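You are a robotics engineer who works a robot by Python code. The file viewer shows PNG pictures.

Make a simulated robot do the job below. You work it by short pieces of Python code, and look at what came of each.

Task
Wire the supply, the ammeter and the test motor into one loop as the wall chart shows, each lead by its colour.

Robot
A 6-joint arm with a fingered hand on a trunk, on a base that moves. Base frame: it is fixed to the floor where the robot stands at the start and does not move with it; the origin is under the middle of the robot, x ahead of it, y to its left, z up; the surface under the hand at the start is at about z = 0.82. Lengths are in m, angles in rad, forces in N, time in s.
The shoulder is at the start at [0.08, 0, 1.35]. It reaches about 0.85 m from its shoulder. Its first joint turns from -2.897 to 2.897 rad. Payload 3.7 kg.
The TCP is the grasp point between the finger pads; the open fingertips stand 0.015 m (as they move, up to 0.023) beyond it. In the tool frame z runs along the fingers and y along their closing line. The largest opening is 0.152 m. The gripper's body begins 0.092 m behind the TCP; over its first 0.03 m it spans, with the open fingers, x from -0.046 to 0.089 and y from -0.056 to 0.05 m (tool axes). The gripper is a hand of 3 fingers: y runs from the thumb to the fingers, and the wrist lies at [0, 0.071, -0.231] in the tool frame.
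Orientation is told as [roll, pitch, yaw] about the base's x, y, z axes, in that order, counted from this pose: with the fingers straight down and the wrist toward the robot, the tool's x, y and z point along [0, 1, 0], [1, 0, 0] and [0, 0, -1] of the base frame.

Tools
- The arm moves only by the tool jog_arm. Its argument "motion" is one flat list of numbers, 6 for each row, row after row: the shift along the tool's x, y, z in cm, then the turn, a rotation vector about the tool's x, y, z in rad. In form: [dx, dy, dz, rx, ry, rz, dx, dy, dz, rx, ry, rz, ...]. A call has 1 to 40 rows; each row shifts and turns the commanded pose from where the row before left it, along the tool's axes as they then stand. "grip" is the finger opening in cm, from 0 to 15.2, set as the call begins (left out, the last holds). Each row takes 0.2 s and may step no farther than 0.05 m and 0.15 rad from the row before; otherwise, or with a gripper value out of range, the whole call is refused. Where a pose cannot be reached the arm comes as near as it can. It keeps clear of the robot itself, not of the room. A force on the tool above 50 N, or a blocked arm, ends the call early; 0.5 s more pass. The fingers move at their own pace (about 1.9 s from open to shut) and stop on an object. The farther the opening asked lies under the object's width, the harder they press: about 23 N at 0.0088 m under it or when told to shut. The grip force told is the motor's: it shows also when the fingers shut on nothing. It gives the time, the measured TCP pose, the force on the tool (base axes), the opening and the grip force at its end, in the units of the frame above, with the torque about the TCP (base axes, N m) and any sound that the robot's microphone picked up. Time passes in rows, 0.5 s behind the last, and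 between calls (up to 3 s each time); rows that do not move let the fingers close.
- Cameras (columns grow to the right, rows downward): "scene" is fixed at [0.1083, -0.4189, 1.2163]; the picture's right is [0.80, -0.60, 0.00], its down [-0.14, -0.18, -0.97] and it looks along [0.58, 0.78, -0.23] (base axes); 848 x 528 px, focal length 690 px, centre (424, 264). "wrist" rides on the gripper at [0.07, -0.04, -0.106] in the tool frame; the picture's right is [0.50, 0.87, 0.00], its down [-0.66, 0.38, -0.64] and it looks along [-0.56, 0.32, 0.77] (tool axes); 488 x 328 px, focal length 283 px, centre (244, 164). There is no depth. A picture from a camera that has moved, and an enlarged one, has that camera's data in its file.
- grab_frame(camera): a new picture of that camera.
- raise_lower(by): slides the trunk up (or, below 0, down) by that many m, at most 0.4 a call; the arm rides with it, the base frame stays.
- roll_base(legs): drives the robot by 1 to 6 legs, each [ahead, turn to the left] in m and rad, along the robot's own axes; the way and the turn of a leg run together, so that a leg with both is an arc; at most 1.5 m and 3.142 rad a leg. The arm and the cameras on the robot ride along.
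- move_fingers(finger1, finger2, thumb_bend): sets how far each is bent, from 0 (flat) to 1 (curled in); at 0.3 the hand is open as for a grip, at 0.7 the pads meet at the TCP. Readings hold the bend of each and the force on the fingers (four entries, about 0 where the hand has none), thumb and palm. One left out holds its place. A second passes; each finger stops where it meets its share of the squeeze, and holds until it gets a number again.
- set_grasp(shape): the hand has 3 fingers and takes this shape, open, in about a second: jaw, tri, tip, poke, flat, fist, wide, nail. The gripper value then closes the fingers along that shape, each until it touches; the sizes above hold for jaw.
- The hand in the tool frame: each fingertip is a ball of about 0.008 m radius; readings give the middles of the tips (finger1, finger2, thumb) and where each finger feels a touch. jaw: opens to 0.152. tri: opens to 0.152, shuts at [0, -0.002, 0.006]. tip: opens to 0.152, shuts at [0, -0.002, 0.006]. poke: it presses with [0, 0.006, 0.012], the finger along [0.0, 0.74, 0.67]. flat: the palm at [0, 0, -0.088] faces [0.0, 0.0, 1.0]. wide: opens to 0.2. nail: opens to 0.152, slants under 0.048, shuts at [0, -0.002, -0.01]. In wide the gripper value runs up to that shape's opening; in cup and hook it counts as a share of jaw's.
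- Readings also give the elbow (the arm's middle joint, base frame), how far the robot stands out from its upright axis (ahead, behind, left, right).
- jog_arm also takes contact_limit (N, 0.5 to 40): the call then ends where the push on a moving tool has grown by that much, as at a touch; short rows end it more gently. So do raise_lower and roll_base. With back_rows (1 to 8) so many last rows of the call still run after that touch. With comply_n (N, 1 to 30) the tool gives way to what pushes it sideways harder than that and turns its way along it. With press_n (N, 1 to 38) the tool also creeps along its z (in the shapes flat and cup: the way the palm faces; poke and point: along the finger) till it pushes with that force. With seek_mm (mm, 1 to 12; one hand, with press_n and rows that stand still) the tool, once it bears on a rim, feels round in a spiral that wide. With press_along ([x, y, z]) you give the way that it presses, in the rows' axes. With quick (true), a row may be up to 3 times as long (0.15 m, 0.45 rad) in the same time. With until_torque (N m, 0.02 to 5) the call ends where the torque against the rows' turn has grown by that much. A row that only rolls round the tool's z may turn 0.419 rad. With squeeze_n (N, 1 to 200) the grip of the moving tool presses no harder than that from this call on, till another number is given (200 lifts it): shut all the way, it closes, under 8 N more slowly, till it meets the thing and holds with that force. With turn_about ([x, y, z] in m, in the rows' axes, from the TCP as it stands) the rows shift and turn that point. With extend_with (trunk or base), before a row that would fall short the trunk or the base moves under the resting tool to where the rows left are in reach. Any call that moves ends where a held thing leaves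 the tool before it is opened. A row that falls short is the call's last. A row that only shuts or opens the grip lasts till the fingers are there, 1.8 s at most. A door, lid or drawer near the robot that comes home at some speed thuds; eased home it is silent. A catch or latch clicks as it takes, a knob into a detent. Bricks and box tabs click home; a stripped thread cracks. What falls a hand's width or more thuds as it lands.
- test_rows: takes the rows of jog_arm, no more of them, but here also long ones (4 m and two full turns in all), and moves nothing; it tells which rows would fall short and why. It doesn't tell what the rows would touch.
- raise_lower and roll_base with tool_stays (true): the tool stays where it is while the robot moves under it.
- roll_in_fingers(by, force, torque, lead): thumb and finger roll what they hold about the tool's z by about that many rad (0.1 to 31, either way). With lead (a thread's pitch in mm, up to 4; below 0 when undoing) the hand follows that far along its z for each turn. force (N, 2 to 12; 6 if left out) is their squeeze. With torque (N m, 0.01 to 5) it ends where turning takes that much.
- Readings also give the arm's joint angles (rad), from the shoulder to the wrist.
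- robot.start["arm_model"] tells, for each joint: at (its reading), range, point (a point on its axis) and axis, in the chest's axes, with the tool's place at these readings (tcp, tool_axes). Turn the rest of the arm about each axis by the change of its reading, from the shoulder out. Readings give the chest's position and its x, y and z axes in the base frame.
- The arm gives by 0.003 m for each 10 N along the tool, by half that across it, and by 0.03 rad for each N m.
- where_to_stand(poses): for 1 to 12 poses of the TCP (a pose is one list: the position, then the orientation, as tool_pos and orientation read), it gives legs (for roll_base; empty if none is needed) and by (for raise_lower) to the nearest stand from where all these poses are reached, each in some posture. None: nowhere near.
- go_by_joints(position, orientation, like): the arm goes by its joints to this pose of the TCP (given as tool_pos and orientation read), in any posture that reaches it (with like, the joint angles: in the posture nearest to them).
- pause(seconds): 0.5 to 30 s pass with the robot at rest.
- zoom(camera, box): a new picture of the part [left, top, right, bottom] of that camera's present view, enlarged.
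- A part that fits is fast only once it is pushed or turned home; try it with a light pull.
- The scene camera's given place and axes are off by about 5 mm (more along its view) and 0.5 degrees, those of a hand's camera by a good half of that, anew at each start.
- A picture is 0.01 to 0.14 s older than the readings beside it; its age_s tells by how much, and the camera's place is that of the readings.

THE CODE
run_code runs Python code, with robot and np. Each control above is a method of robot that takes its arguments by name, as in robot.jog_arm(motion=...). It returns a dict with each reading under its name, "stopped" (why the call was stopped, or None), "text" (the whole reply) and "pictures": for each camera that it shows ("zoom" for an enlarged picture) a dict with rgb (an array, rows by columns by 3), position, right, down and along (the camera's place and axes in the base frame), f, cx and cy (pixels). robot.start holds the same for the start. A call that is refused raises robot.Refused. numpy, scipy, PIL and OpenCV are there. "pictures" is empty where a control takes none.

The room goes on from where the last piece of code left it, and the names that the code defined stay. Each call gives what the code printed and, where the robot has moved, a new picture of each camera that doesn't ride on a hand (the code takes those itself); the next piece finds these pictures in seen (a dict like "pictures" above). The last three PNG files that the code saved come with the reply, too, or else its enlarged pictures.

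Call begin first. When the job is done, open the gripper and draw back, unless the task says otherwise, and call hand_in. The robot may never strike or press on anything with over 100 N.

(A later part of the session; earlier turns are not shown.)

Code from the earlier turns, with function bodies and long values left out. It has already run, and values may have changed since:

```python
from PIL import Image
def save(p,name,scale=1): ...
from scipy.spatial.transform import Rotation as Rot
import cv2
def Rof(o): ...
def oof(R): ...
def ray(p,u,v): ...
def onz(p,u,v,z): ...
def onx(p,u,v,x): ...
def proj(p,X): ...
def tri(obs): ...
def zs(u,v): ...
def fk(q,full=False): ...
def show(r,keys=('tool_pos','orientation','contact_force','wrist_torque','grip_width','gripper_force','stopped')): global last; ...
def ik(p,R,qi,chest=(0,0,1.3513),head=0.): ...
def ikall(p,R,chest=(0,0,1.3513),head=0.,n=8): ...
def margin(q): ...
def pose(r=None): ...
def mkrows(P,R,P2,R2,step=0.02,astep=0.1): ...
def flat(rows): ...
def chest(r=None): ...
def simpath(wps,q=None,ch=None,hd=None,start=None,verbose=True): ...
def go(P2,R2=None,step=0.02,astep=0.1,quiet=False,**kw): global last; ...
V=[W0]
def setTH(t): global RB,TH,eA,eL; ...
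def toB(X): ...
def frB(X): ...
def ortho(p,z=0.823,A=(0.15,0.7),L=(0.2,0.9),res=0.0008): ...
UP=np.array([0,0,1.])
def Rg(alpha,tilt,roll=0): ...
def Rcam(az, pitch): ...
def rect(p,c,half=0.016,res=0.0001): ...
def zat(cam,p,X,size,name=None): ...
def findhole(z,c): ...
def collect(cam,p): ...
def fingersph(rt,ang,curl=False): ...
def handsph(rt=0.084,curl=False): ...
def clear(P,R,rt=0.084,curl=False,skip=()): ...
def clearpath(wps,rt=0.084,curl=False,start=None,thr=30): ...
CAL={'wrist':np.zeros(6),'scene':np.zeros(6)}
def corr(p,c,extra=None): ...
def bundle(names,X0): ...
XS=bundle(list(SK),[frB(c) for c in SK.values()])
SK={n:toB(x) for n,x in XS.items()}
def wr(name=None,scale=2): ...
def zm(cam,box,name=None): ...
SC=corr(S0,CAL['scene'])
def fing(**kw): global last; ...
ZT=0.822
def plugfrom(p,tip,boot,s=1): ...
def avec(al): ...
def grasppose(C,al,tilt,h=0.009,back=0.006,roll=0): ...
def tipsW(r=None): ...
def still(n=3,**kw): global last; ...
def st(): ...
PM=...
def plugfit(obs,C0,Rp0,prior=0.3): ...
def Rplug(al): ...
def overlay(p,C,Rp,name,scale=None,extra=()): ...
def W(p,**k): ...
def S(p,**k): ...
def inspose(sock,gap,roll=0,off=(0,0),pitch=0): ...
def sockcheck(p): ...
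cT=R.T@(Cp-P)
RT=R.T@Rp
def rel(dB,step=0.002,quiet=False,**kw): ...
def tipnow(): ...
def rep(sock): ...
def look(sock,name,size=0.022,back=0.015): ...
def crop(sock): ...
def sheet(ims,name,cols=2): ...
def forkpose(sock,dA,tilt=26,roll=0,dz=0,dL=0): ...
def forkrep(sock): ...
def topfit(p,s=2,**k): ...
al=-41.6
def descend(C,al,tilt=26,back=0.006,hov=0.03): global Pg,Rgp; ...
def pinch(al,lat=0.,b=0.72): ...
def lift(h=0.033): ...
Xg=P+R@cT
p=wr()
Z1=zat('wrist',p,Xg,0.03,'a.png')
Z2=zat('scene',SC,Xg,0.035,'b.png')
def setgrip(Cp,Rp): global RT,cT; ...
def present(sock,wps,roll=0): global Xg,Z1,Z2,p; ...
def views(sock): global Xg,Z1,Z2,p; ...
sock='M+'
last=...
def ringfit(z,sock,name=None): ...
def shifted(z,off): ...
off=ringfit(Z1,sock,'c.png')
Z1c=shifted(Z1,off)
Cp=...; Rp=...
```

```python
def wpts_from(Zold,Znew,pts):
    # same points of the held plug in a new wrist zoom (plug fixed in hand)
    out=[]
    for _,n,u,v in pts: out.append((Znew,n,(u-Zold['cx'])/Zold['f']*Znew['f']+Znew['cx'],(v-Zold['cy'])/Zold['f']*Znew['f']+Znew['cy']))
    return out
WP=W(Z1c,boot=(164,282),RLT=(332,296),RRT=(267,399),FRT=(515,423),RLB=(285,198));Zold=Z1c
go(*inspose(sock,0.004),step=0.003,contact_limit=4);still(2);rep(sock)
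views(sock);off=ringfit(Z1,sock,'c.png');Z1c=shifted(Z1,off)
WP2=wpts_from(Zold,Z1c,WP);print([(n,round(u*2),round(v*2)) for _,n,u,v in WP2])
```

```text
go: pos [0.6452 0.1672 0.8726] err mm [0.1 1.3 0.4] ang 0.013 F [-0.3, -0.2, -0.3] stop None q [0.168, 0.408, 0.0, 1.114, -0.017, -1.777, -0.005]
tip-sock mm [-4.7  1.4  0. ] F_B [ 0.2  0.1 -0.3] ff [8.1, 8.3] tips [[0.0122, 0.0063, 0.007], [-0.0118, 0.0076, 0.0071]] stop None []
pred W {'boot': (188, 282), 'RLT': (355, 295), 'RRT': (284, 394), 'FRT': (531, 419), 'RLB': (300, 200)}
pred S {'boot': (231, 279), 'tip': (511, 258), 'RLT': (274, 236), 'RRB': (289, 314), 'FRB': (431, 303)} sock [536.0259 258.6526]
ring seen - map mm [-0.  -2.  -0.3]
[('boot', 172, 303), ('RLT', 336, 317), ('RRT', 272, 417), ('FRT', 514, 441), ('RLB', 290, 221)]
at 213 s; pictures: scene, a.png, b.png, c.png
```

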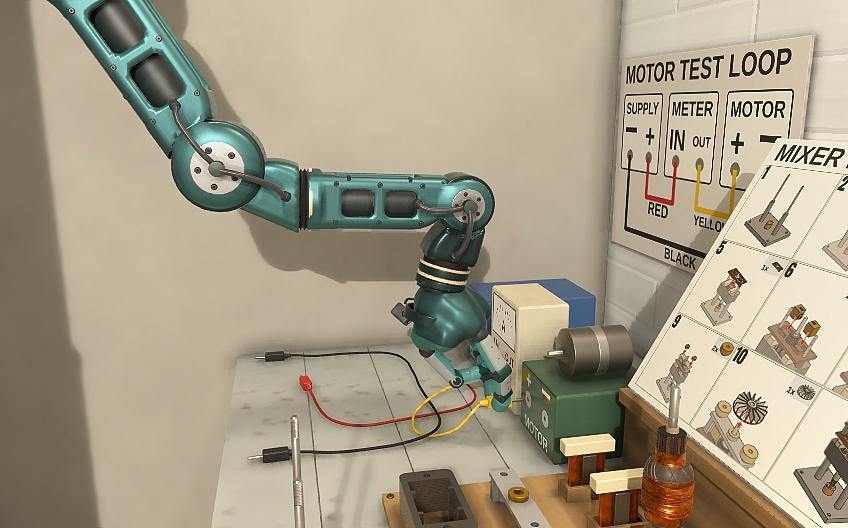

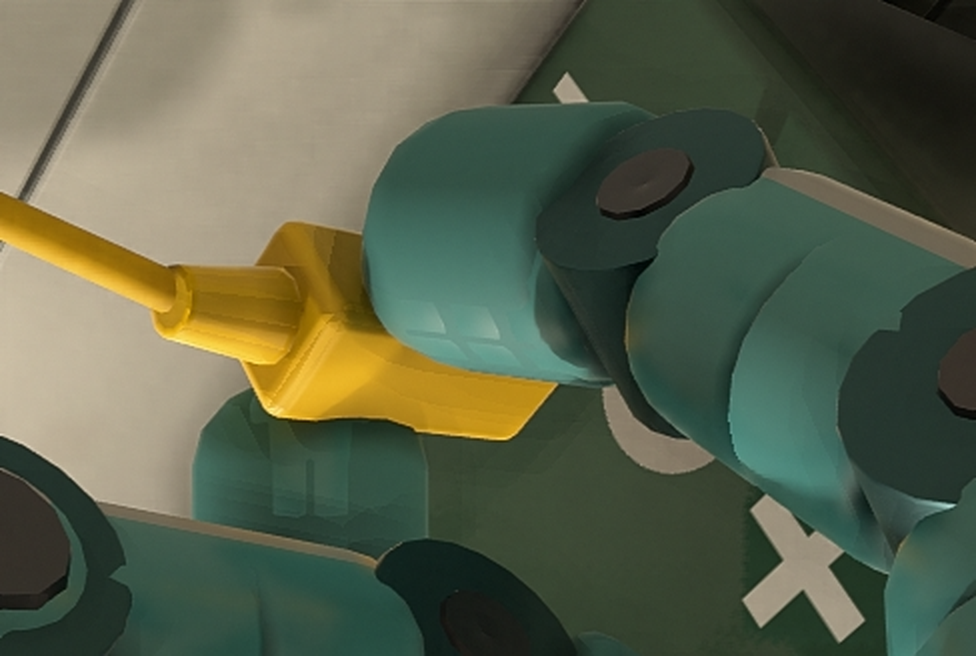

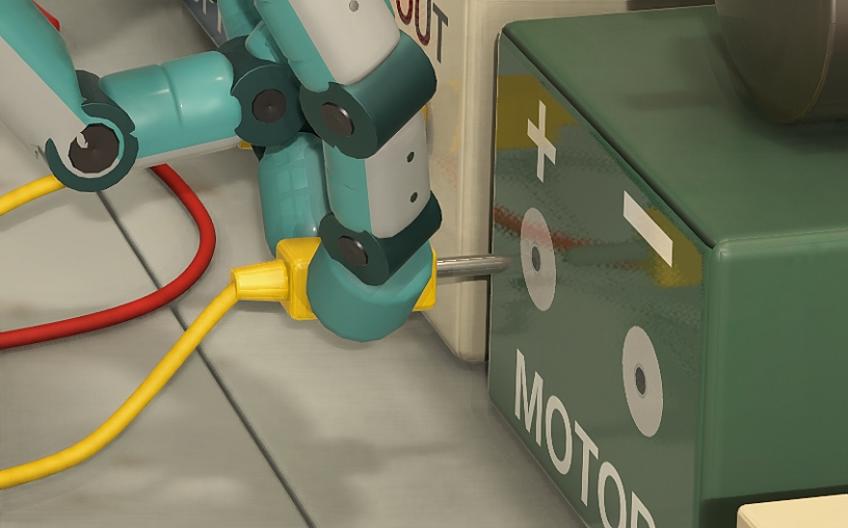

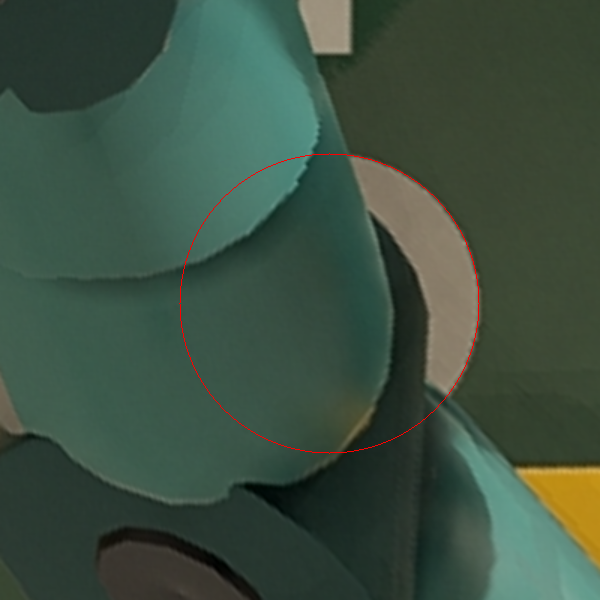

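```python
Cp,Rp=plugfit(WP2+S(Z2,boot=(233,285),tip=(510,263),RLT=(275,242),RRB=(294,321),FRB=(435,306)),Xg,pose()[1]@RT)
setgrip(Cp,Rp);rep(sock)
def feed(sock,maxd=0.014,fmax=11):
    d=tipnow()-SK[sock]
    rel([-d[0]-0.002,-d[1],-d[2]],step=0.0015,contact_limit=3)
    ims=[crop(sock)];tot=-0.002
    for s in [0.004,0.003]+[0.003]*7:
        rel([s,0,0],step=0.001,contact_limit=5);stp=last['stopped'];still(3);rep(sock);ims.append(crop(sock));tot+=s
        F=toB(last['mean force'])
        if F[0]<-fmax or (tot<0.004 and F[0]<-2.5) or tot>=maxd: break
    sheet(ims,'a.png');return ims
ims=feed(sock,maxd=0.017)
```

```text
res mm {'bootw': [-0.1, 0.0], 'RLTw': [-0.1, -0.1], 'RRTw': [-0.5, -0.4], 'FRTw': [-0.1, -0.6], 'RLBw': [-0.7, 0.0], 'boots': [0.2, -0.3], 'tips': [0.9, -0.5], 'RLTs': [0.4, -0.2], 'RRBs': [-0.2, -0.5], 'FRBs': [-0.0, 0.1]}
centre [0.5283 0.4221 0.8668] tip [0.5613 0.4225 0.8665] yaw 0.7 pitch -0.5 roll -0.4
cT [-0.0016  0.0104  0.0116] axisT [0.0235 0.8998 0.4356]
tip-sock mm [-4.3  0.6 -0.3] F_B [ 0.2  0.1 -0.3] ff [8.1, 8.3] tips [[0.0122, 0.0063, 0.007], [-0.0118, 0.0076, 0.0071]] stop None []
tip-sock mm [ 2.1 -3.  -0.2] F_B [-0.2  0.1 -0. ] ff [8.1, 8.2] tips [[0.0122, 0.0063, 0.007], [-0.0118, 0.0076, 0.0071]] stop None []
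tip-sock mm [ 5.4 -1.1  0.4] F_B [ 0.1  0.4 -0.3] ff [8.4, 8.3] tips [[0.0122, 0.0063, 0.007], [-0.0118, 0.0076, 0.0071]] stop None []
tip-sock mm [ 7.4 -1.9  0.3] F_B [-2.4  0.7  0.1] ff [9.3, 8.8] tips [[0.0122, 0.0063, 0.007], [-0.0118, 0.0076, 0.0071]] stop None []
tip-sock mm [ 9.3 -1.4 -0.5] F_B [-5.1  0.2  0.2] ff [9.9, 9.7] tips [[0.0122, 0.0063, 0.007], [-0.0118, 0.0076, 0.0071]] stop None []
tip-sock mm [11.5 -1.7  1.5] F_B [-3.2  0.9 -0.2] ff [9.8, 9.1] tips [[0.0122, 0.0063, 0.007], [-0.0118, 0.0076, 0.0071]] stop None []
tip-sock mm [13.5 -1.  -0.5] F_B [-6.7  1.1  0.2] ff [10.7, 10.0] tips [[0.0122, 0.0063, 0.007], [-0.0118, 0.0076, 0.0071]] stop None []
tip-sock mm [12.6 -0.6  1.1] F_B [-8.2  0.6 -0.2] ff [11.2, 10.5] tips [[0.0122, 0.0063, 0.007], [-0.0118, 0.0076, 0.0071]] stop None []
at 226 s; pictures: scene, a.png
```

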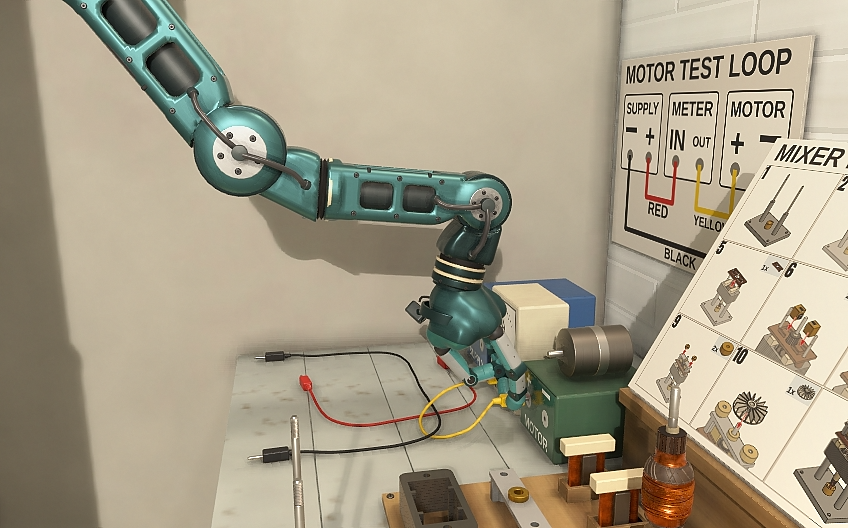

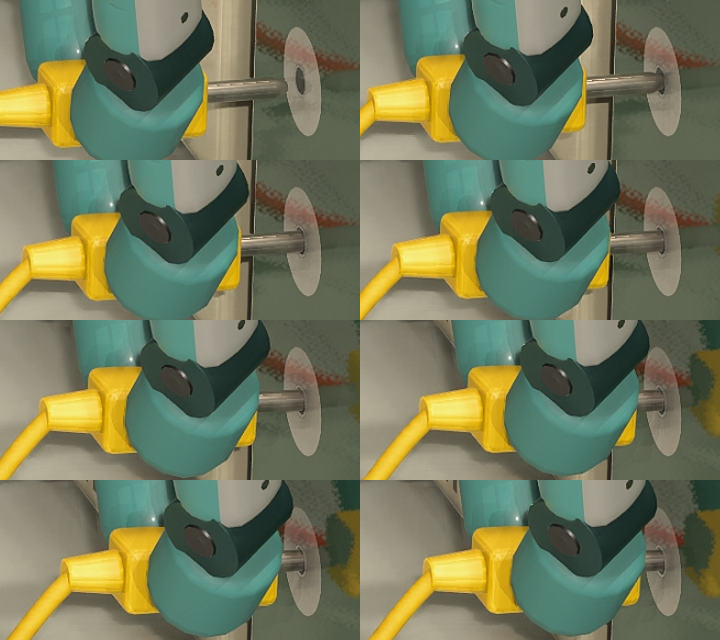

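```python
ims=[]
for i in range(6):
    rel([0.002,0,0],step=0.001);still(3);rep(sock);ims.append(crop(sock))
    if toB(last['mean force'])[0]<-15: break
sheet(ims,'a.png')
```

```text
tip-sock mm [16.  -1.  -0.3] F_B [-10.7   0.9   0.6] ff [12.5, 11.3] tips [[0.0122, 0.0063, 0.007], [-0.0118, 0.0076, 0.0071]] stop None []
tip-sock mm [16.2 -0.1  0.4] F_B [-12.4   1.2   0.3] ff [13.4, 11.9] tips [[0.0122, 0.0063, 0.007], [-0.0118, 0.0076, 0.0071]] stop None []
tip-sock mm [17.3 -2.8  0.9] F_B [-13.    1.2   0.1] ff [13.6, 12.1] tips [[0.0122, 0.0063, 0.007], [-0.0118, 0.0076, 0.0071]] stop None []
tip-sock mm [21.2 -1.7 -0.2] F_B [-10.3   1.5  -0.2] ff [13.2, 11.6] tips [[0.0122, 0.0063, 0.007], [-0.0118, 0.0076, 0.0071]] stop None []
tip-sock mm [21.7 -1.9  0.3] F_B [-12.3   1.3  -0.1] ff [13.8, 12.1] tips [[0.0122, 0.0063, 0.007], [-0.0118, 0.0076, 0.0071]] stop None []
tip-sock mm [22.9 -1.7  0.5] F_B [-13.2   1.2   0. ] ff [13.8, 12.1] tips [[0.0122, 0.0063, 0.007], [-0.0118, 0.0076, 0.0071]] stop None []
at 235 s; pictures: scene, a.png
```

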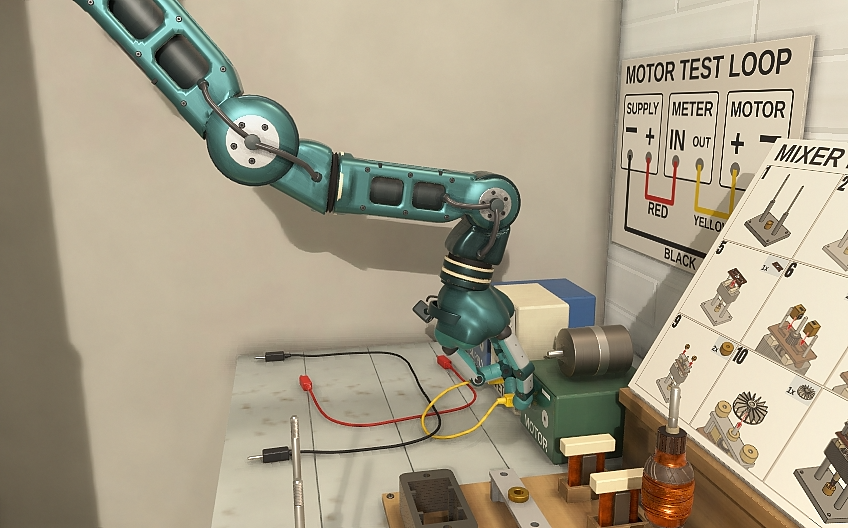

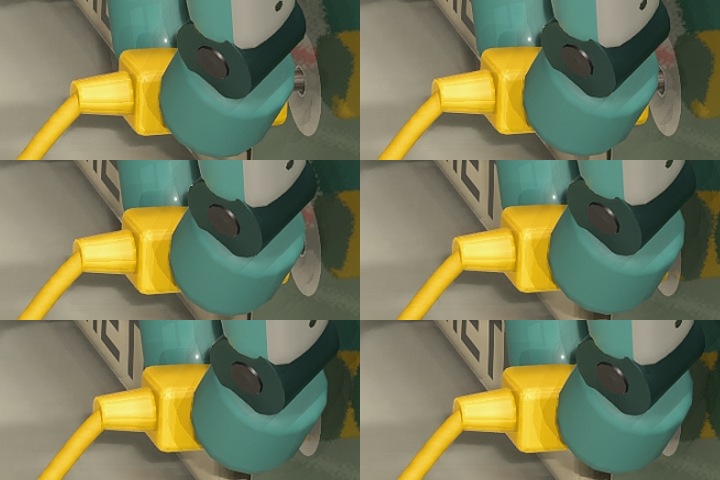

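```python
def unload(sock,target=0.,tol=1.2):
    for i in range(8):
        F=toB(last['mean force'])[0]-target
        if abs(F)<tol: break
        rel([np.clip(F*0.0006,-0.005,0.005),0,0],step=0.001);still(3)
    rep(sock)
def release(sock,up=0.03):
    fing(finger1=0.62,finger2=0.62)
    rel([-0.012,0,0.0],step=0.004,contact_limit=4);rel([-0.004,0,up],step=0.006,contact_limit=4)
unload(sock);i0=crop(sock);unload(sock,3.0,0.8);i1=crop(sock);unload(sock);release(sock);sheet([i0,i1,crop(sock)],'a.png')
look(sock,'b.png',0.03)
```

```text
tip-sock mm [20.9 -2.1 -0.4] F_B [ 0.6  0.9 -2.7] ff [8.5, 7.9] tips [[0.0122, 0.0063, 0.007], [-0.0118, 0.0076, 0.0071]] stop None []
tip-sock mm [20.5 -2.3 -0.6] F_B [ 3.3  1.3 -1. ] ff [8.5, 7.1] tips [[0.0122, 0.0063, 0.007], [-0.0118, 0.0076, 0.0071]] stop None []
tip-sock mm [20.9 -2.3 -0.4] F_B [ 0.1  0.9 -2. ] ff [8.8, 7.9] tips [[0.0122, 0.0063, 0.007], [-0.0118, 0.0076, 0.0071]] stop None []
bend [0.62, 0.62, 1.0] tips [[0.0199, 0.0124, 0.0056], [-0.0204, 0.0118, 0.0059], [0.0009, 0.0298, -0.0395]] ff [0.0, 0.0, 0.0, 0.0, 0.0, 0.0] F [0.4, -0.6, 0.2] w 0.039
at 249 s; pictures: scene, a.png, b.png
```

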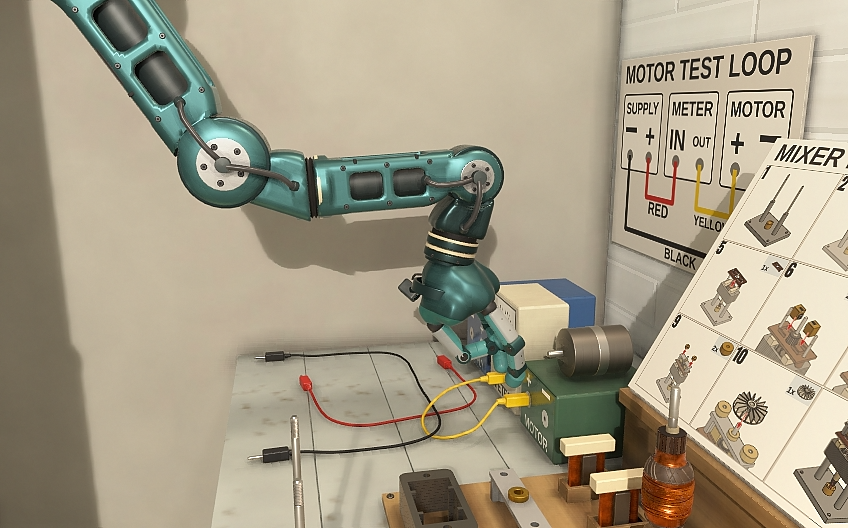

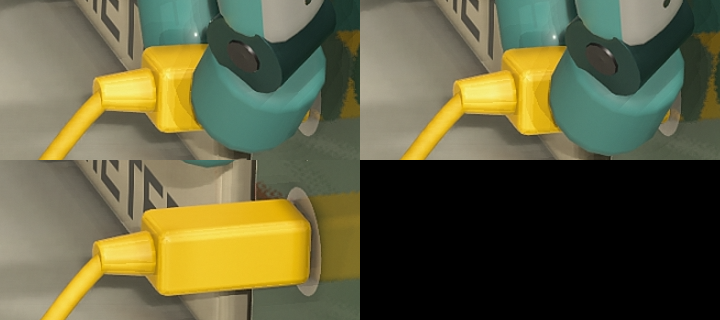

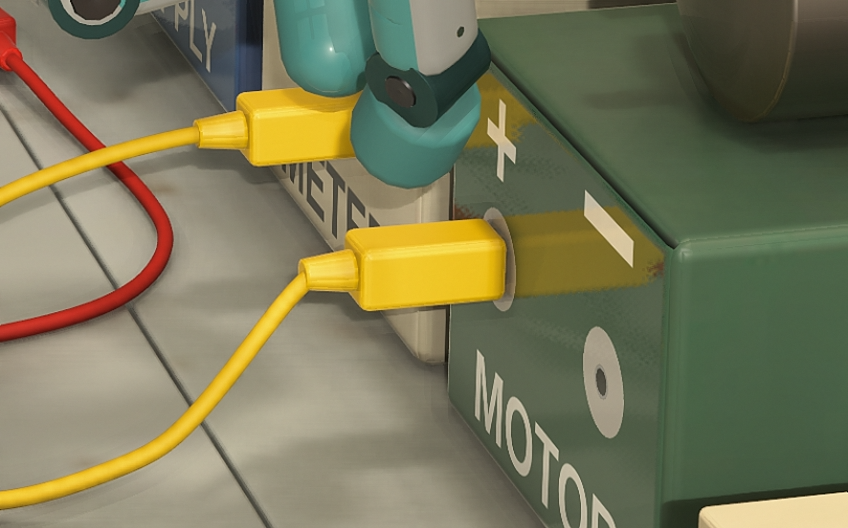

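```python
def travel(wps,rt=0.024,curl=True,minc=3,step=0.02,**kw):
    w,m,q=simpath(wps);c=clearpath(wps,rt,curl)
    if w>0.01 or c<minc: print('NOT MOVED');return False
    for v in wps:
        r=go(*v,step=step,**kw)
        if r['stopped']: return False
    return True
if travel([(frB([0.49,0.44,0.905]),Rg(0,30)),(frB([0.48,0.55,0.905]),Rg(10,32)),(frB([0.49,0.65,0.895]),Rg(20,32))]):
    p=wr('a.png');Xr=frB([0.522,0.66,0.828]);Z1=zat('wrist',p,Xr,0.04,'b.png');Z2=zat('scene',SC,Xr,0.05,'c.png')
```

```text
q [ 0.14  0.26  0.    1.46  0.   -1.89  0.02] err 0.0 margin 0.12 jump 0.26
  q [-0.13  0.25  0.    1.46  0.01 -1.85  0.11] err 0.0 margin 0.12 jump 0.26
  q [-0.32  0.4   0.    1.2   0.02 -1.73  0.13] err 0.0 margin 0.12 jump 0.26
  clear {'meter': (21, 'f1_2'), 'mbox': (19, 'f1_5'), 'motor': (9, 'f2_5')}
go: pos [0.6313 0.1922 0.9056] err mm [1.3 0.3 0.6] ang 0.009 F [-0.5, 0.1, 0.3] stop None q [0.14, 0.253, 0.0, 1.461, 0.007, -1.881, 0.01]
go: pos [0.6658 0.2947 0.9036] err mm [-1.6 -1.1 -1.4] ang 0.006 F [0.4, 0.1, 0.2] stop None q [-0.126, 0.246, 0.0, 1.464, 0.017, -1.852, 0.11]
go: pos [0.7197 0.3835 0.8961] err mm [1.  1.2 1.1] ang 0.003 F [-0.1, 0.7, 0.2] stop None q [-0.325, 0.401, 0.0, 1.189, 0.021, -1.73, 0.127]
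at 253 s; pictures: scene, a.png, b.png, c.png
```

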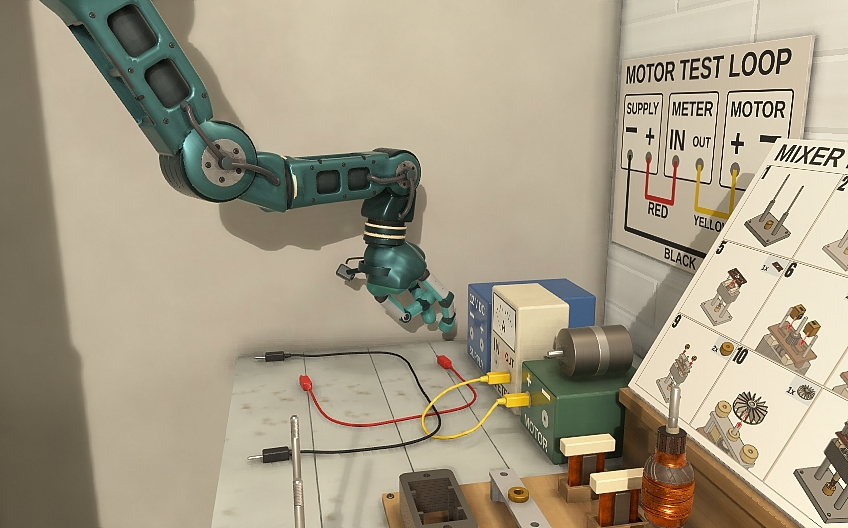

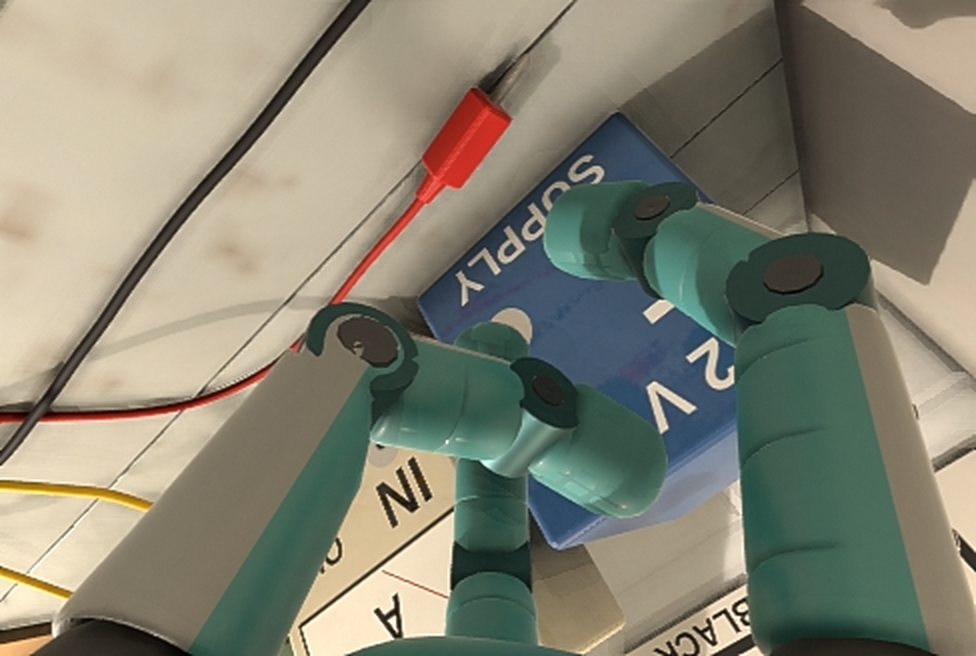

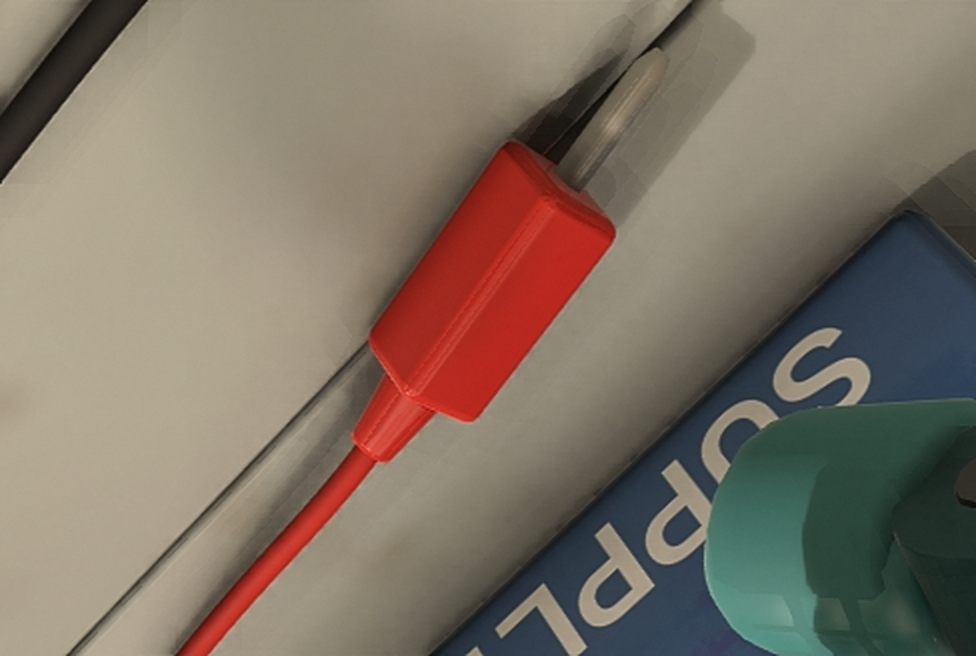

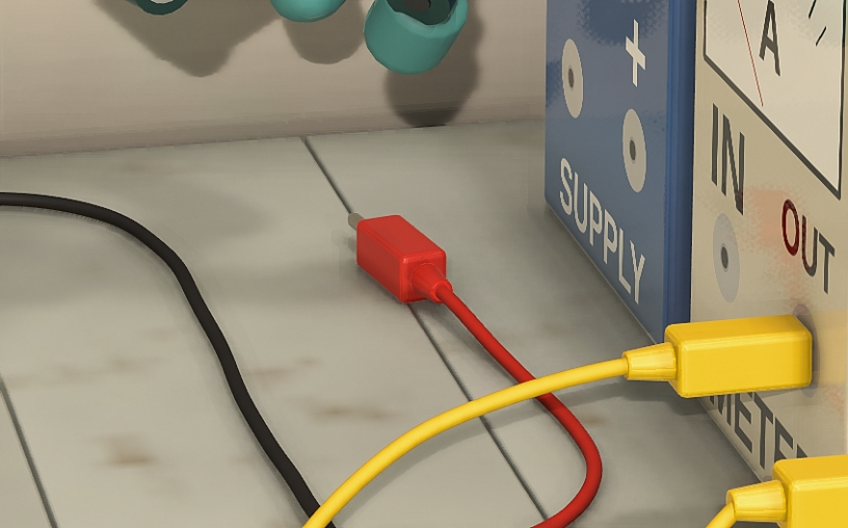

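```python
C,al=plugfrom(Z1,(659,50),(370,447),2)
topfit(Z1,RLT=(408,397),RRT=(472,422),FRT=(617,234),FLT=(553,194))
print('black',toB(onz(p,360/2,0,0.824)),toB(onz(p,200/2,195/2,0.824)),toB(onz(p,40/2,410/2,0.824)))
print('wall',toB(onz(p,775/2,0,ZT)),toB(onz(p,806/2,225/2,ZT)),'supply corner',toB(onz(p,618/2,112/2,ZT)))
print(clear(*grasppose(C,al,26),0.024,True))
def besttrunk(wps,zs=(1.34,1.37,1.40,1.43,1.458,1.475)):
    ch,hd=chest()
    for z in zs:
        c=ch.copy();c[2]=z;q,e=ik(*pose(),last['joint angles'],c,hd)
        w,m,q=simpath(wps,q=q,ch=c,hd=hd,verbose=False);print(z,'start',round(e,3),'err',round(w,3),'margin',round(m,2))
def tipspose(b,al,tilt,g=np.array([0,0.0062,0.006]),roll=0):
    R=Rg(al,tilt,roll);return frB(b)-R@g,R
nud=[tipspose([0.544,0.643,0.86],0,28),tipspose([0.544,0.643,0.8315],0,28),tipspose([0.50,0.643,0.8315],0,28),tipspose([0.505,0.643,0.87],0,28)]
besttrunk(nud);clearpath(nud,0.0125,True)
```

```text
tip [0.511  0.6949 0.828 ] boot [0.5219 0.6388 0.828 ] len 0.0572 centre [0.5172 0.6629 0.828 ] alpha 101.0
top centre [0.5175 0.6634] alpha 101.0 res mm 0.4
black [0.4631 0.6715 0.824 ] [0.463  0.6024 0.824 ] [0.4671 0.5001 0.824 ]
wall [0.5871 0.7779 0.822 ] [0.8181 0.777  0.822 ] supply corner [0.5707 0.7093 0.822 ]
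{'wall': (102, 'f2_2'), 'supply': (-15, 'palm'), 'meter': (-8, 'palm'), 'mbox': (107, 'p3'), 'motor': (130, 'p3'), 'board': (232, 'cam'), 'stator': (249, 'cam'), 'bracket': (249, 'cam'), 'coils': (256, 'cam'), 'armat': (341, 'cam'), 'rods': (355, 'cam'), 'easel': (230, 'p3'), 'table': (5, 'f1_6')}
1.34 start 0.138 err 0.095 margin 0.0
1.37 start 0.048 err 0.0 margin 0.0
1.4 start 0.0 err 0.0 margin 0.11
1.43 start 0.0 err 0.0 margin 0.19
1.458 start 0.0 err 0.054 margin 0.0
1.475 start 0.0 err 0.098 margin 0.0
  clear {'supply': (12, 'f2_5'), 'meter': (23, 'f2_2'), 'table': (4, 'f1_6')}
at 253 s; pictures: none, as the robot has not moved
```

```python
def trunk(z):
    global last
    last=robot.raise_lower(by=float(z-chest()[0][2]),tool_stays=True);print('trunk',last['chest position'],last['tool_pos'],last['stopped'])
trunk(1.42)
fing(finger1=0.68,finger2=0.68)
nud=[tipspose([0.53,0.643,0.88],0,28),tipspose([0.544,0.643,0.855],0,28)]
if travel(nud,0.0125,step=0.008,contact_limit=4):
    go(*tipspose([0.544,0.643,0.826],0,28),step=0.002,contact_limit=2.5);print(tipsW())
    rel([0,0,0.0012])
    zat('scene',SC,Xr,0.05,'a.png')
    rel([-0.042,0,0],step=0.003,contact_limit=4);print(tipsW(),last['stopped'])
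    zat('scene',SC,Xr,0.05,'b.png')
    rel([0.004,0,0.0]);rel([0.0,0,0.045],step=0.008)
    fing(finger1=0.55,finger2=0.55)
    p=wr('c.png')
```

```text
trunk [0.1534, 0.3946, 1.4205] [0.7192, 0.3835, 0.8971] None
bend [0.68, 0.68, 1.0] tips [[0.0112, 0.0058, 0.0061], [-0.0111, 0.0062, 0.0061], [-0.0001, 0.0292, -0.0417]] ff [0.0, 0.1, 0.0, 0.0, 0.0, 0.0] F [-0.3, -0.7, -0.5] w 0.0381
  q [-0.31  0.56  0.    1.03  0.09 -1.77  0.47] err 0.0 margin 0.15 jump 0.12
  q [-0.29  0.64  0.    0.78  0.09 -1.61  0.44] err 0.0 margin 0.15 jump 0.25
  clear {'supply': (12, 'f2_5'), 'meter': (23, 'f2_2'), 'table': (27, 'f1_6')}
go: pos [0.7452 0.3617 0.8818] err mm [ 0.7 -0.8 -0.6] ang 0.006 F [-0.1, 0.3, -0.1] stop None q [-0.307, 0.565, 0.0, 1.011, 0.089, -1.768, 0.466]
go: pos [0.7569 0.3557 0.857 ] err mm [-0.2 -0.9 -0.4] ang 0.006 F [0.1, 0.2, -0.4] stop None q [-0.293, 0.639, 0.0, 0.78, 0.091, -1.607, 0.435]
go: pos [0.7579 0.3577 0.8337] err mm [0.8 1.1 5.3] ang 0.004 F [0.9, -0.4, 1.9] stop stopped in row 14: the force on the tool changed by as much as was asked; the commanded pose now lies on the row's line, as far along as the tool got q [-0.297, 0.705, 0.0, 0.552, 0.093, -1.445, 0.431]
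[[0.5439 0.6537 0.8316]
 [0.5442 0.6341 0.8308]
 [0.5422 0.6446 0.8834]]
[[0.5022 0.6532 0.8325]
 [0.5024 0.6339 0.8318]
 [0.5    0.6433 0.8848]] None
bend [0.55, 0.55, 1.0] tips [[0.0319, 0.0187, 0.0053], [-0.0322, 0.0172, 0.0062], [-0.0001, 0.0302, -0.0402]] ff [0.0, 0.1, 0.0, 0.0, 0.0, 0.0] F [0.7, 0.2, 0.0] w 0.0421
at 270 s; pictures: scene, a.png, b.png, c.png
```

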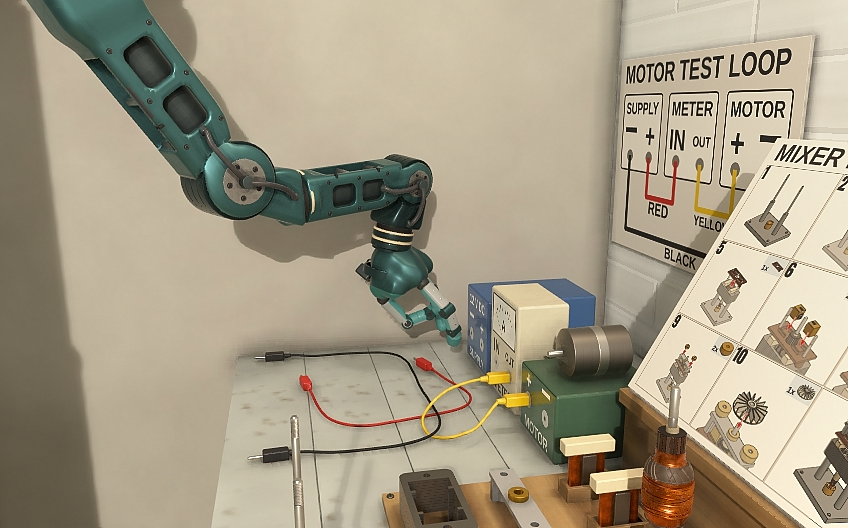

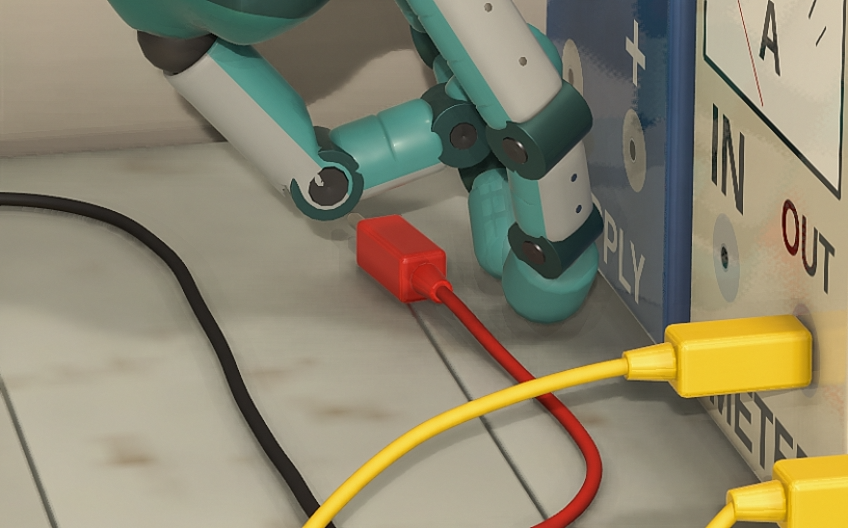

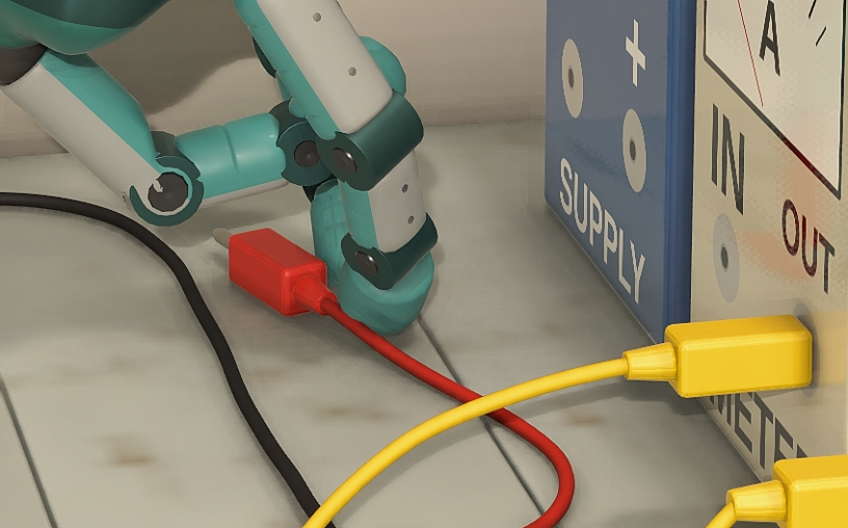

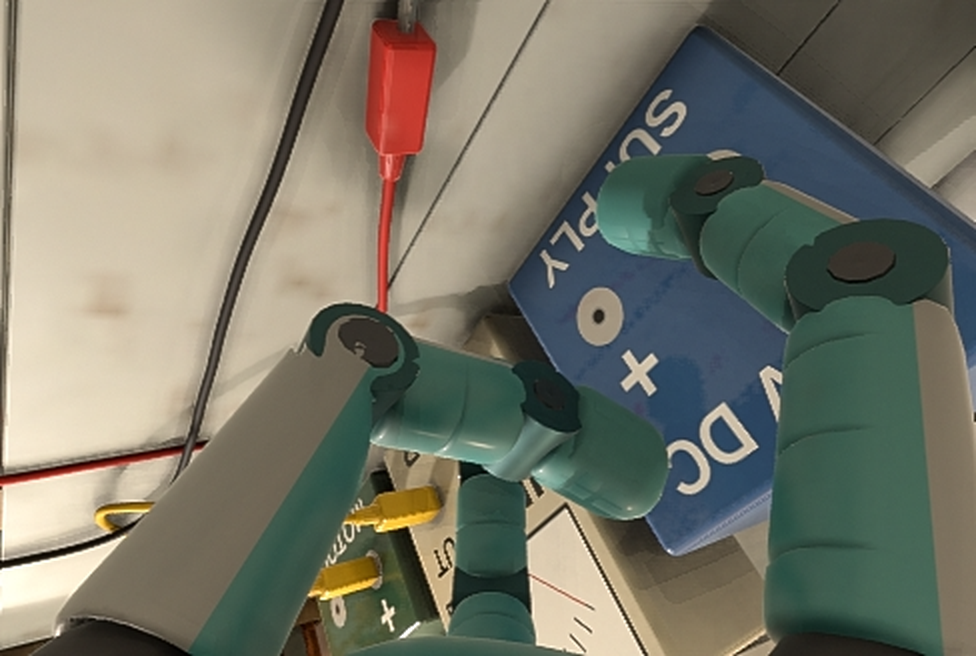

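```python
C,al=topfit(p,RLT=(381,154),RRT=(421,154),FRT=(437,45),FLT=(392,36))
print('black',[toB(onz(p,u/2,v/2,0.824)) for u,v in [(333,5),(305,90),(280,165),(240,270)]])
for t in (26,22,18): print(t,{k:v for k,v in clear(*grasppose(C,al,t),0.02,True).items() if v[0]<30})
Pg,Rgp=grasppose(C,al,24)
wps=[(frB([0.47,0.645,0.885]),Rg(20,28)),(frB([0.47,0.645,0.875]),Rg(65,26)),(Pg+UP*0.035,Rgp),(Pg,Rgp)]
besttrunk(wps);clearpath(wps,0.02,True)
```

```text
top centre [0.4845 0.6617] alpha 108.2 res mm 1.0
black [array([0.4635, 0.6732, 0.824 ]), array([0.4638, 0.6524, 0.824 ]), array([0.464 , 0.6305, 0.824 ]), array([0.4631, 0.592 , 0.824 ])]
26 {'supply': (10, 'palm'), 'meter': (14, 'palm'), 'table': (4, 'f1_6')}
22 {'supply': (12, 'palm'), 'meter': (19, 'palm'), 'table': (4, 'f1_6')}
18 {'supply': (15, 'palm'), 'meter': (25, 'palm'), 'table': (4, 'f1_6')}
1.34 start 0.098 err 0.189 margin 0.0
1.37 start 0.0 err 0.097 margin 0.0
1.4 start 0.0 err 0.0 margin 0.0
1.43 start 0.0 err 0.0 margin 0.11
1.458 start 0.0 err 0.042 margin 0.0
1.475 start 0.0 err 0.083 margin 0.0
  clear {'supply': (11, 'palm'), 'meter': (17, 'palm'), 'table': (4, 'f1_6')}
at 270 s; pictures: none, as the robot has not moved
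```

```python
trunk(1.43)
fing(finger1=0.63,finger2=0.63)
al=107.5;Pg,Rgp=grasppose(C,al,24)
if travel(wps[:2]+[(Pg+UP*0.035,Rgp),(Pg+UP*0.014,Rgp)],0.021,step=0.01,contact_limit=4):
    p=wr();Z1=zat('wrist',p,C,0.03,'a.png');zat('scene',SC,C,0.04,'b.png');print(tipsW())
```

```text
trunk [0.154, 0.3935, 1.4281] [0.7238, 0.3729, 0.8795] None
bend [0.63, 0.63, 1.0] tips [[0.0201, 0.0106, 0.006], [-0.0188, 0.0109, 0.0063], [0.0003, 0.0296, -0.0385]] ff [0.1, 0.0, 0.0, 0.1, 0.0, 0.0] F [0.2, 0.0, -0.5] w 0.0377
  q [-0.33  0.38  0.    1.32  0.03 -1.9   0.14] err 0.0 margin 0.1 jump 0.12
  q [-0.27  0.44  0.    1.19 -0.16 -1.81 -0.74] err 0.0 margin 0.1 jump 0.15
  q [-0.24  0.62  0.    0.85 -0.28 -1.49 -1.46] err 0.0 margin 0.1 jump 0.15
  q [-0.24  0.65  0.    0.69 -0.28 -1.38 -1.42] err 0.0 margin 0.1 jump 0.15
  clear {'supply': (13, 'palm'), 'meter': (17, 'palm'), 'table': (18, 'f1_6')}
go: pos [0.6993 0.3865 0.8839] err mm [ 0.9  0.3 -1.1] ang 0.003 F [-0.9, -0.1, -0.5] stop None q [-0.332, 0.382, 0.0, 1.312, 0.028, -1.902, 0.14]
go: pos [0.698  0.3852 0.876 ] err mm [-0.4 -1.   1. ] ang 0.001 F [0.9, 0.4, -0.7] stop None q [-0.265, 0.436, 0.0, 1.197, -0.166, -1.817, -0.744]
go: pos [0.7171 0.3793 0.869 ] err mm [ 0.5 -0.2  0.8] ang 0.005 F [-0.7, 0.4, 0.0] stop None q [-0.241, 0.62, 0.0, 0.846, -0.274, -1.496, -1.457]
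go: pos [0.7165 0.3812 0.8461] err mm [-0.1  1.7 -1.1] ang 0.008 F [-0.2, 0.1, 0.7] stop None q [-0.246, 0.649, 0.0, 0.686, -0.284, -1.365, -1.412]
[[0.4657 0.6538 0.8448]
 [0.5027 0.6657 0.8449]
 [0.4855 0.659  0.8945]]
at 279 s; pictures: scene, a.png, b.png
```

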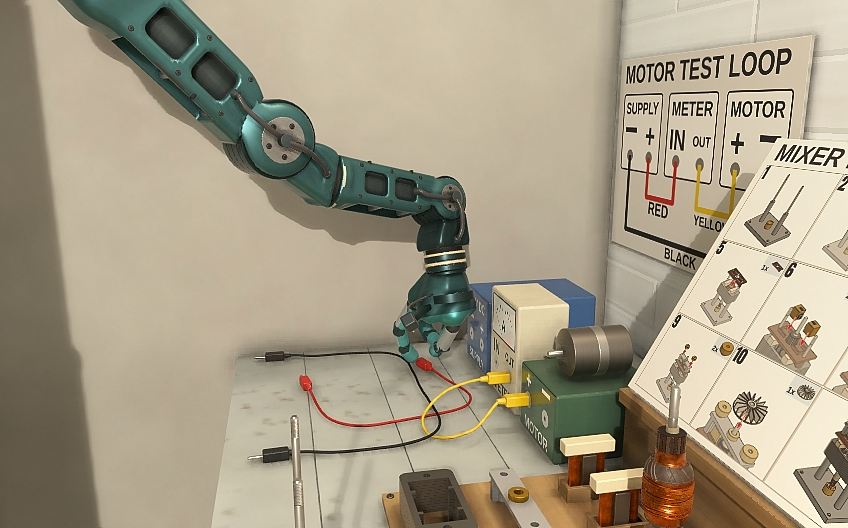

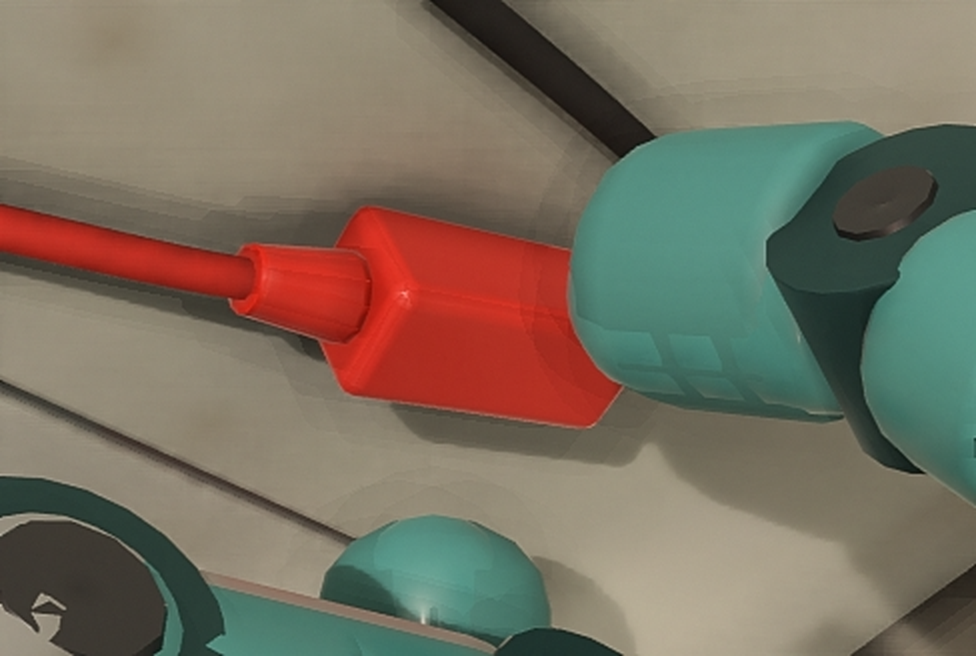

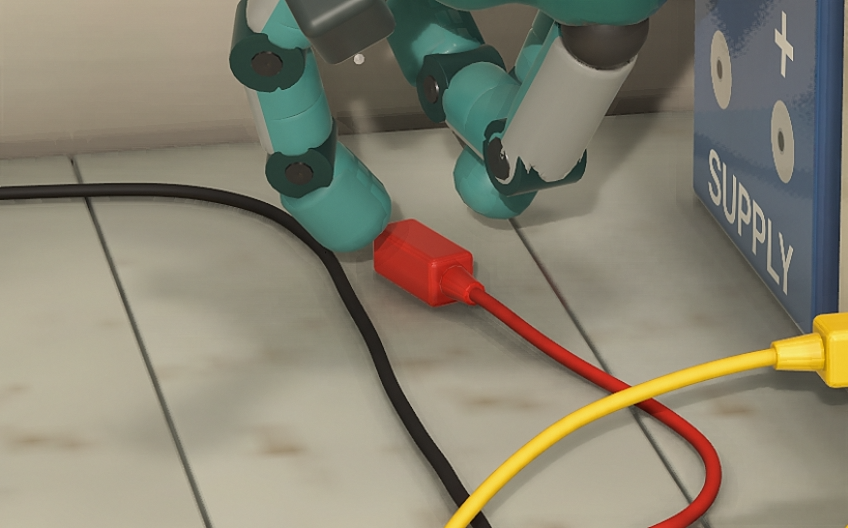

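```python
C,al2=topfit(Z1,RLT=(406,292),RRT=(345,394),FRT=(593,429))
def camtips(p):
    # fingertips placed by the wrist camera's own pose (mount fixed)
    M=np.array([p['right'],p['down'],p['along']]).T;R=M@MOUNT_R.T;P=p['position']-R@MOUNT_T
    return np.array([toB(P+R@np.array(t)) for t in last['fingertips'][:2]])
vs=[corr(v,CAL['wrist']) for v in V[:16]]
MOUNT_T=np.mean([v['R'].T@(v['position']-v['P']) for v in vs],0)
MOUNT_R=Rot.from_matrix([v['R'].T@np.array([v['right'],v['down'],v['along']]).T for v in vs]).mean().as_matrix()
print(MOUNT_T)
def offs(t,C,al):
    a=toB(avec(al));s=np.array([-a[1],a[0],0]);d=t[:2]-toB(C);print('along',np.round(d@a*1000,1),'lateral',np.round(d@s*1000,1),'z',t[:2,2]);return d@a,d@s
offs(camtips(p),C,al2);offs(tipsW(),C,al2)
print('black',toB(onz(Z1,630/2,148/2,0.824)),toB(onz(Z1,465/2,0,0.824)))
fing(finger1=0.645,finger2=0.63)
offs(camtips(wr()),C,al2)
```

```text
top centre [0.4843 0.661 ] alpha 108.9 res mm 0.3
[ 0.0672 -0.0398 -0.1086]
along [-2.6 -3.3] lateral [ 22.2 -16.7] z [0.8449 0.845 ]
along [-0.8 -1.5] lateral [ 20.  -18.9] z [0.8448 0.8449]
black [0.4645 0.6611 0.824 ] [0.4643 0.6361 0.824 ]
bend [0.64, 0.63, 1.0] tips [[0.0174, 0.0107, 0.0059], [-0.0188, 0.0109, 0.0063], [-0.0006, 0.0297, -0.0398]] ff [0.1, 0.1, 0.0, 0.1, 0.1, 0.0] F [0.3, 1.1, 0.2] w 0.0378
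along [-2.5 -3.2] lateral [ 19.7 -16.5] z [0.8453 0.8452]
at 280 s; pictures: scene
```

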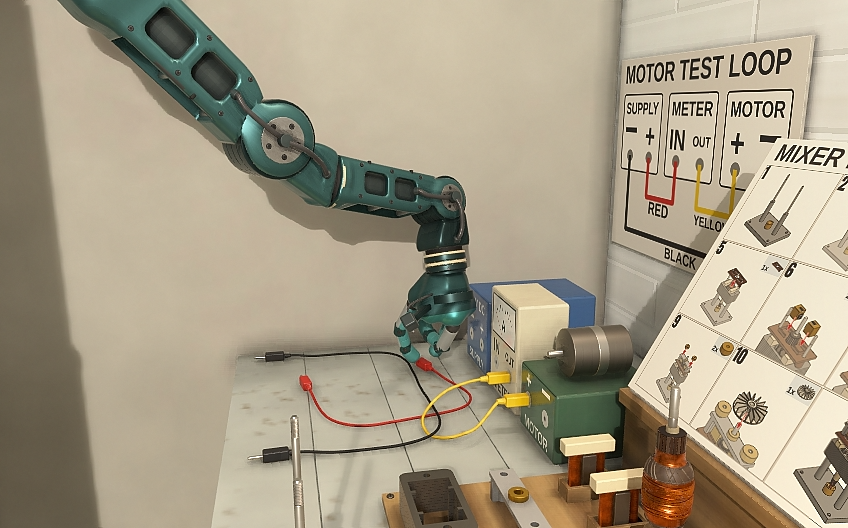

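```python
s=toB(np.cross(UP,avec(al)));a=toB(avec(al))
rel(-s*0.0012-a*0.0005+np.array([0,0,-0.004]))
rel([0,0,-0.0125],step=0.001,contact_limit=2.5);print(last['stopped'])
p=wr();offs(camtips(p),C,al2);offs(tipsW(),C,al2)
Z1=zat('wrist',p,C,0.03,'a.png');zat('scene',SC,C,0.03,'b.png')
```

```text
go: pos [0.7177 0.3806 0.8319] err mm [ 1.3 -0.7  2. ] ang 0.0 F [-0.2, 0.1, 0.2] stop stopped in row 13: the force on the tool changed by as much as was asked; the commanded pose now lies on the row's line, as far along as the tool got q [-0.244, 0.709, 0.0, 0.51, -0.293, -1.251, -1.379]
stopped in row 13: the force on the tool changed by as much as was asked; the commanded pose now lies on the row's line, as far along as the tool got
along [-2.  -2.6] lateral [ 18.2 -18. ] z [0.8311 0.831 ]
along [-1.3 -2. ] lateral [ 16.  -20.2] z [0.8308 0.8307]
at 284 s; pictures: scene, a.png, b.png
```

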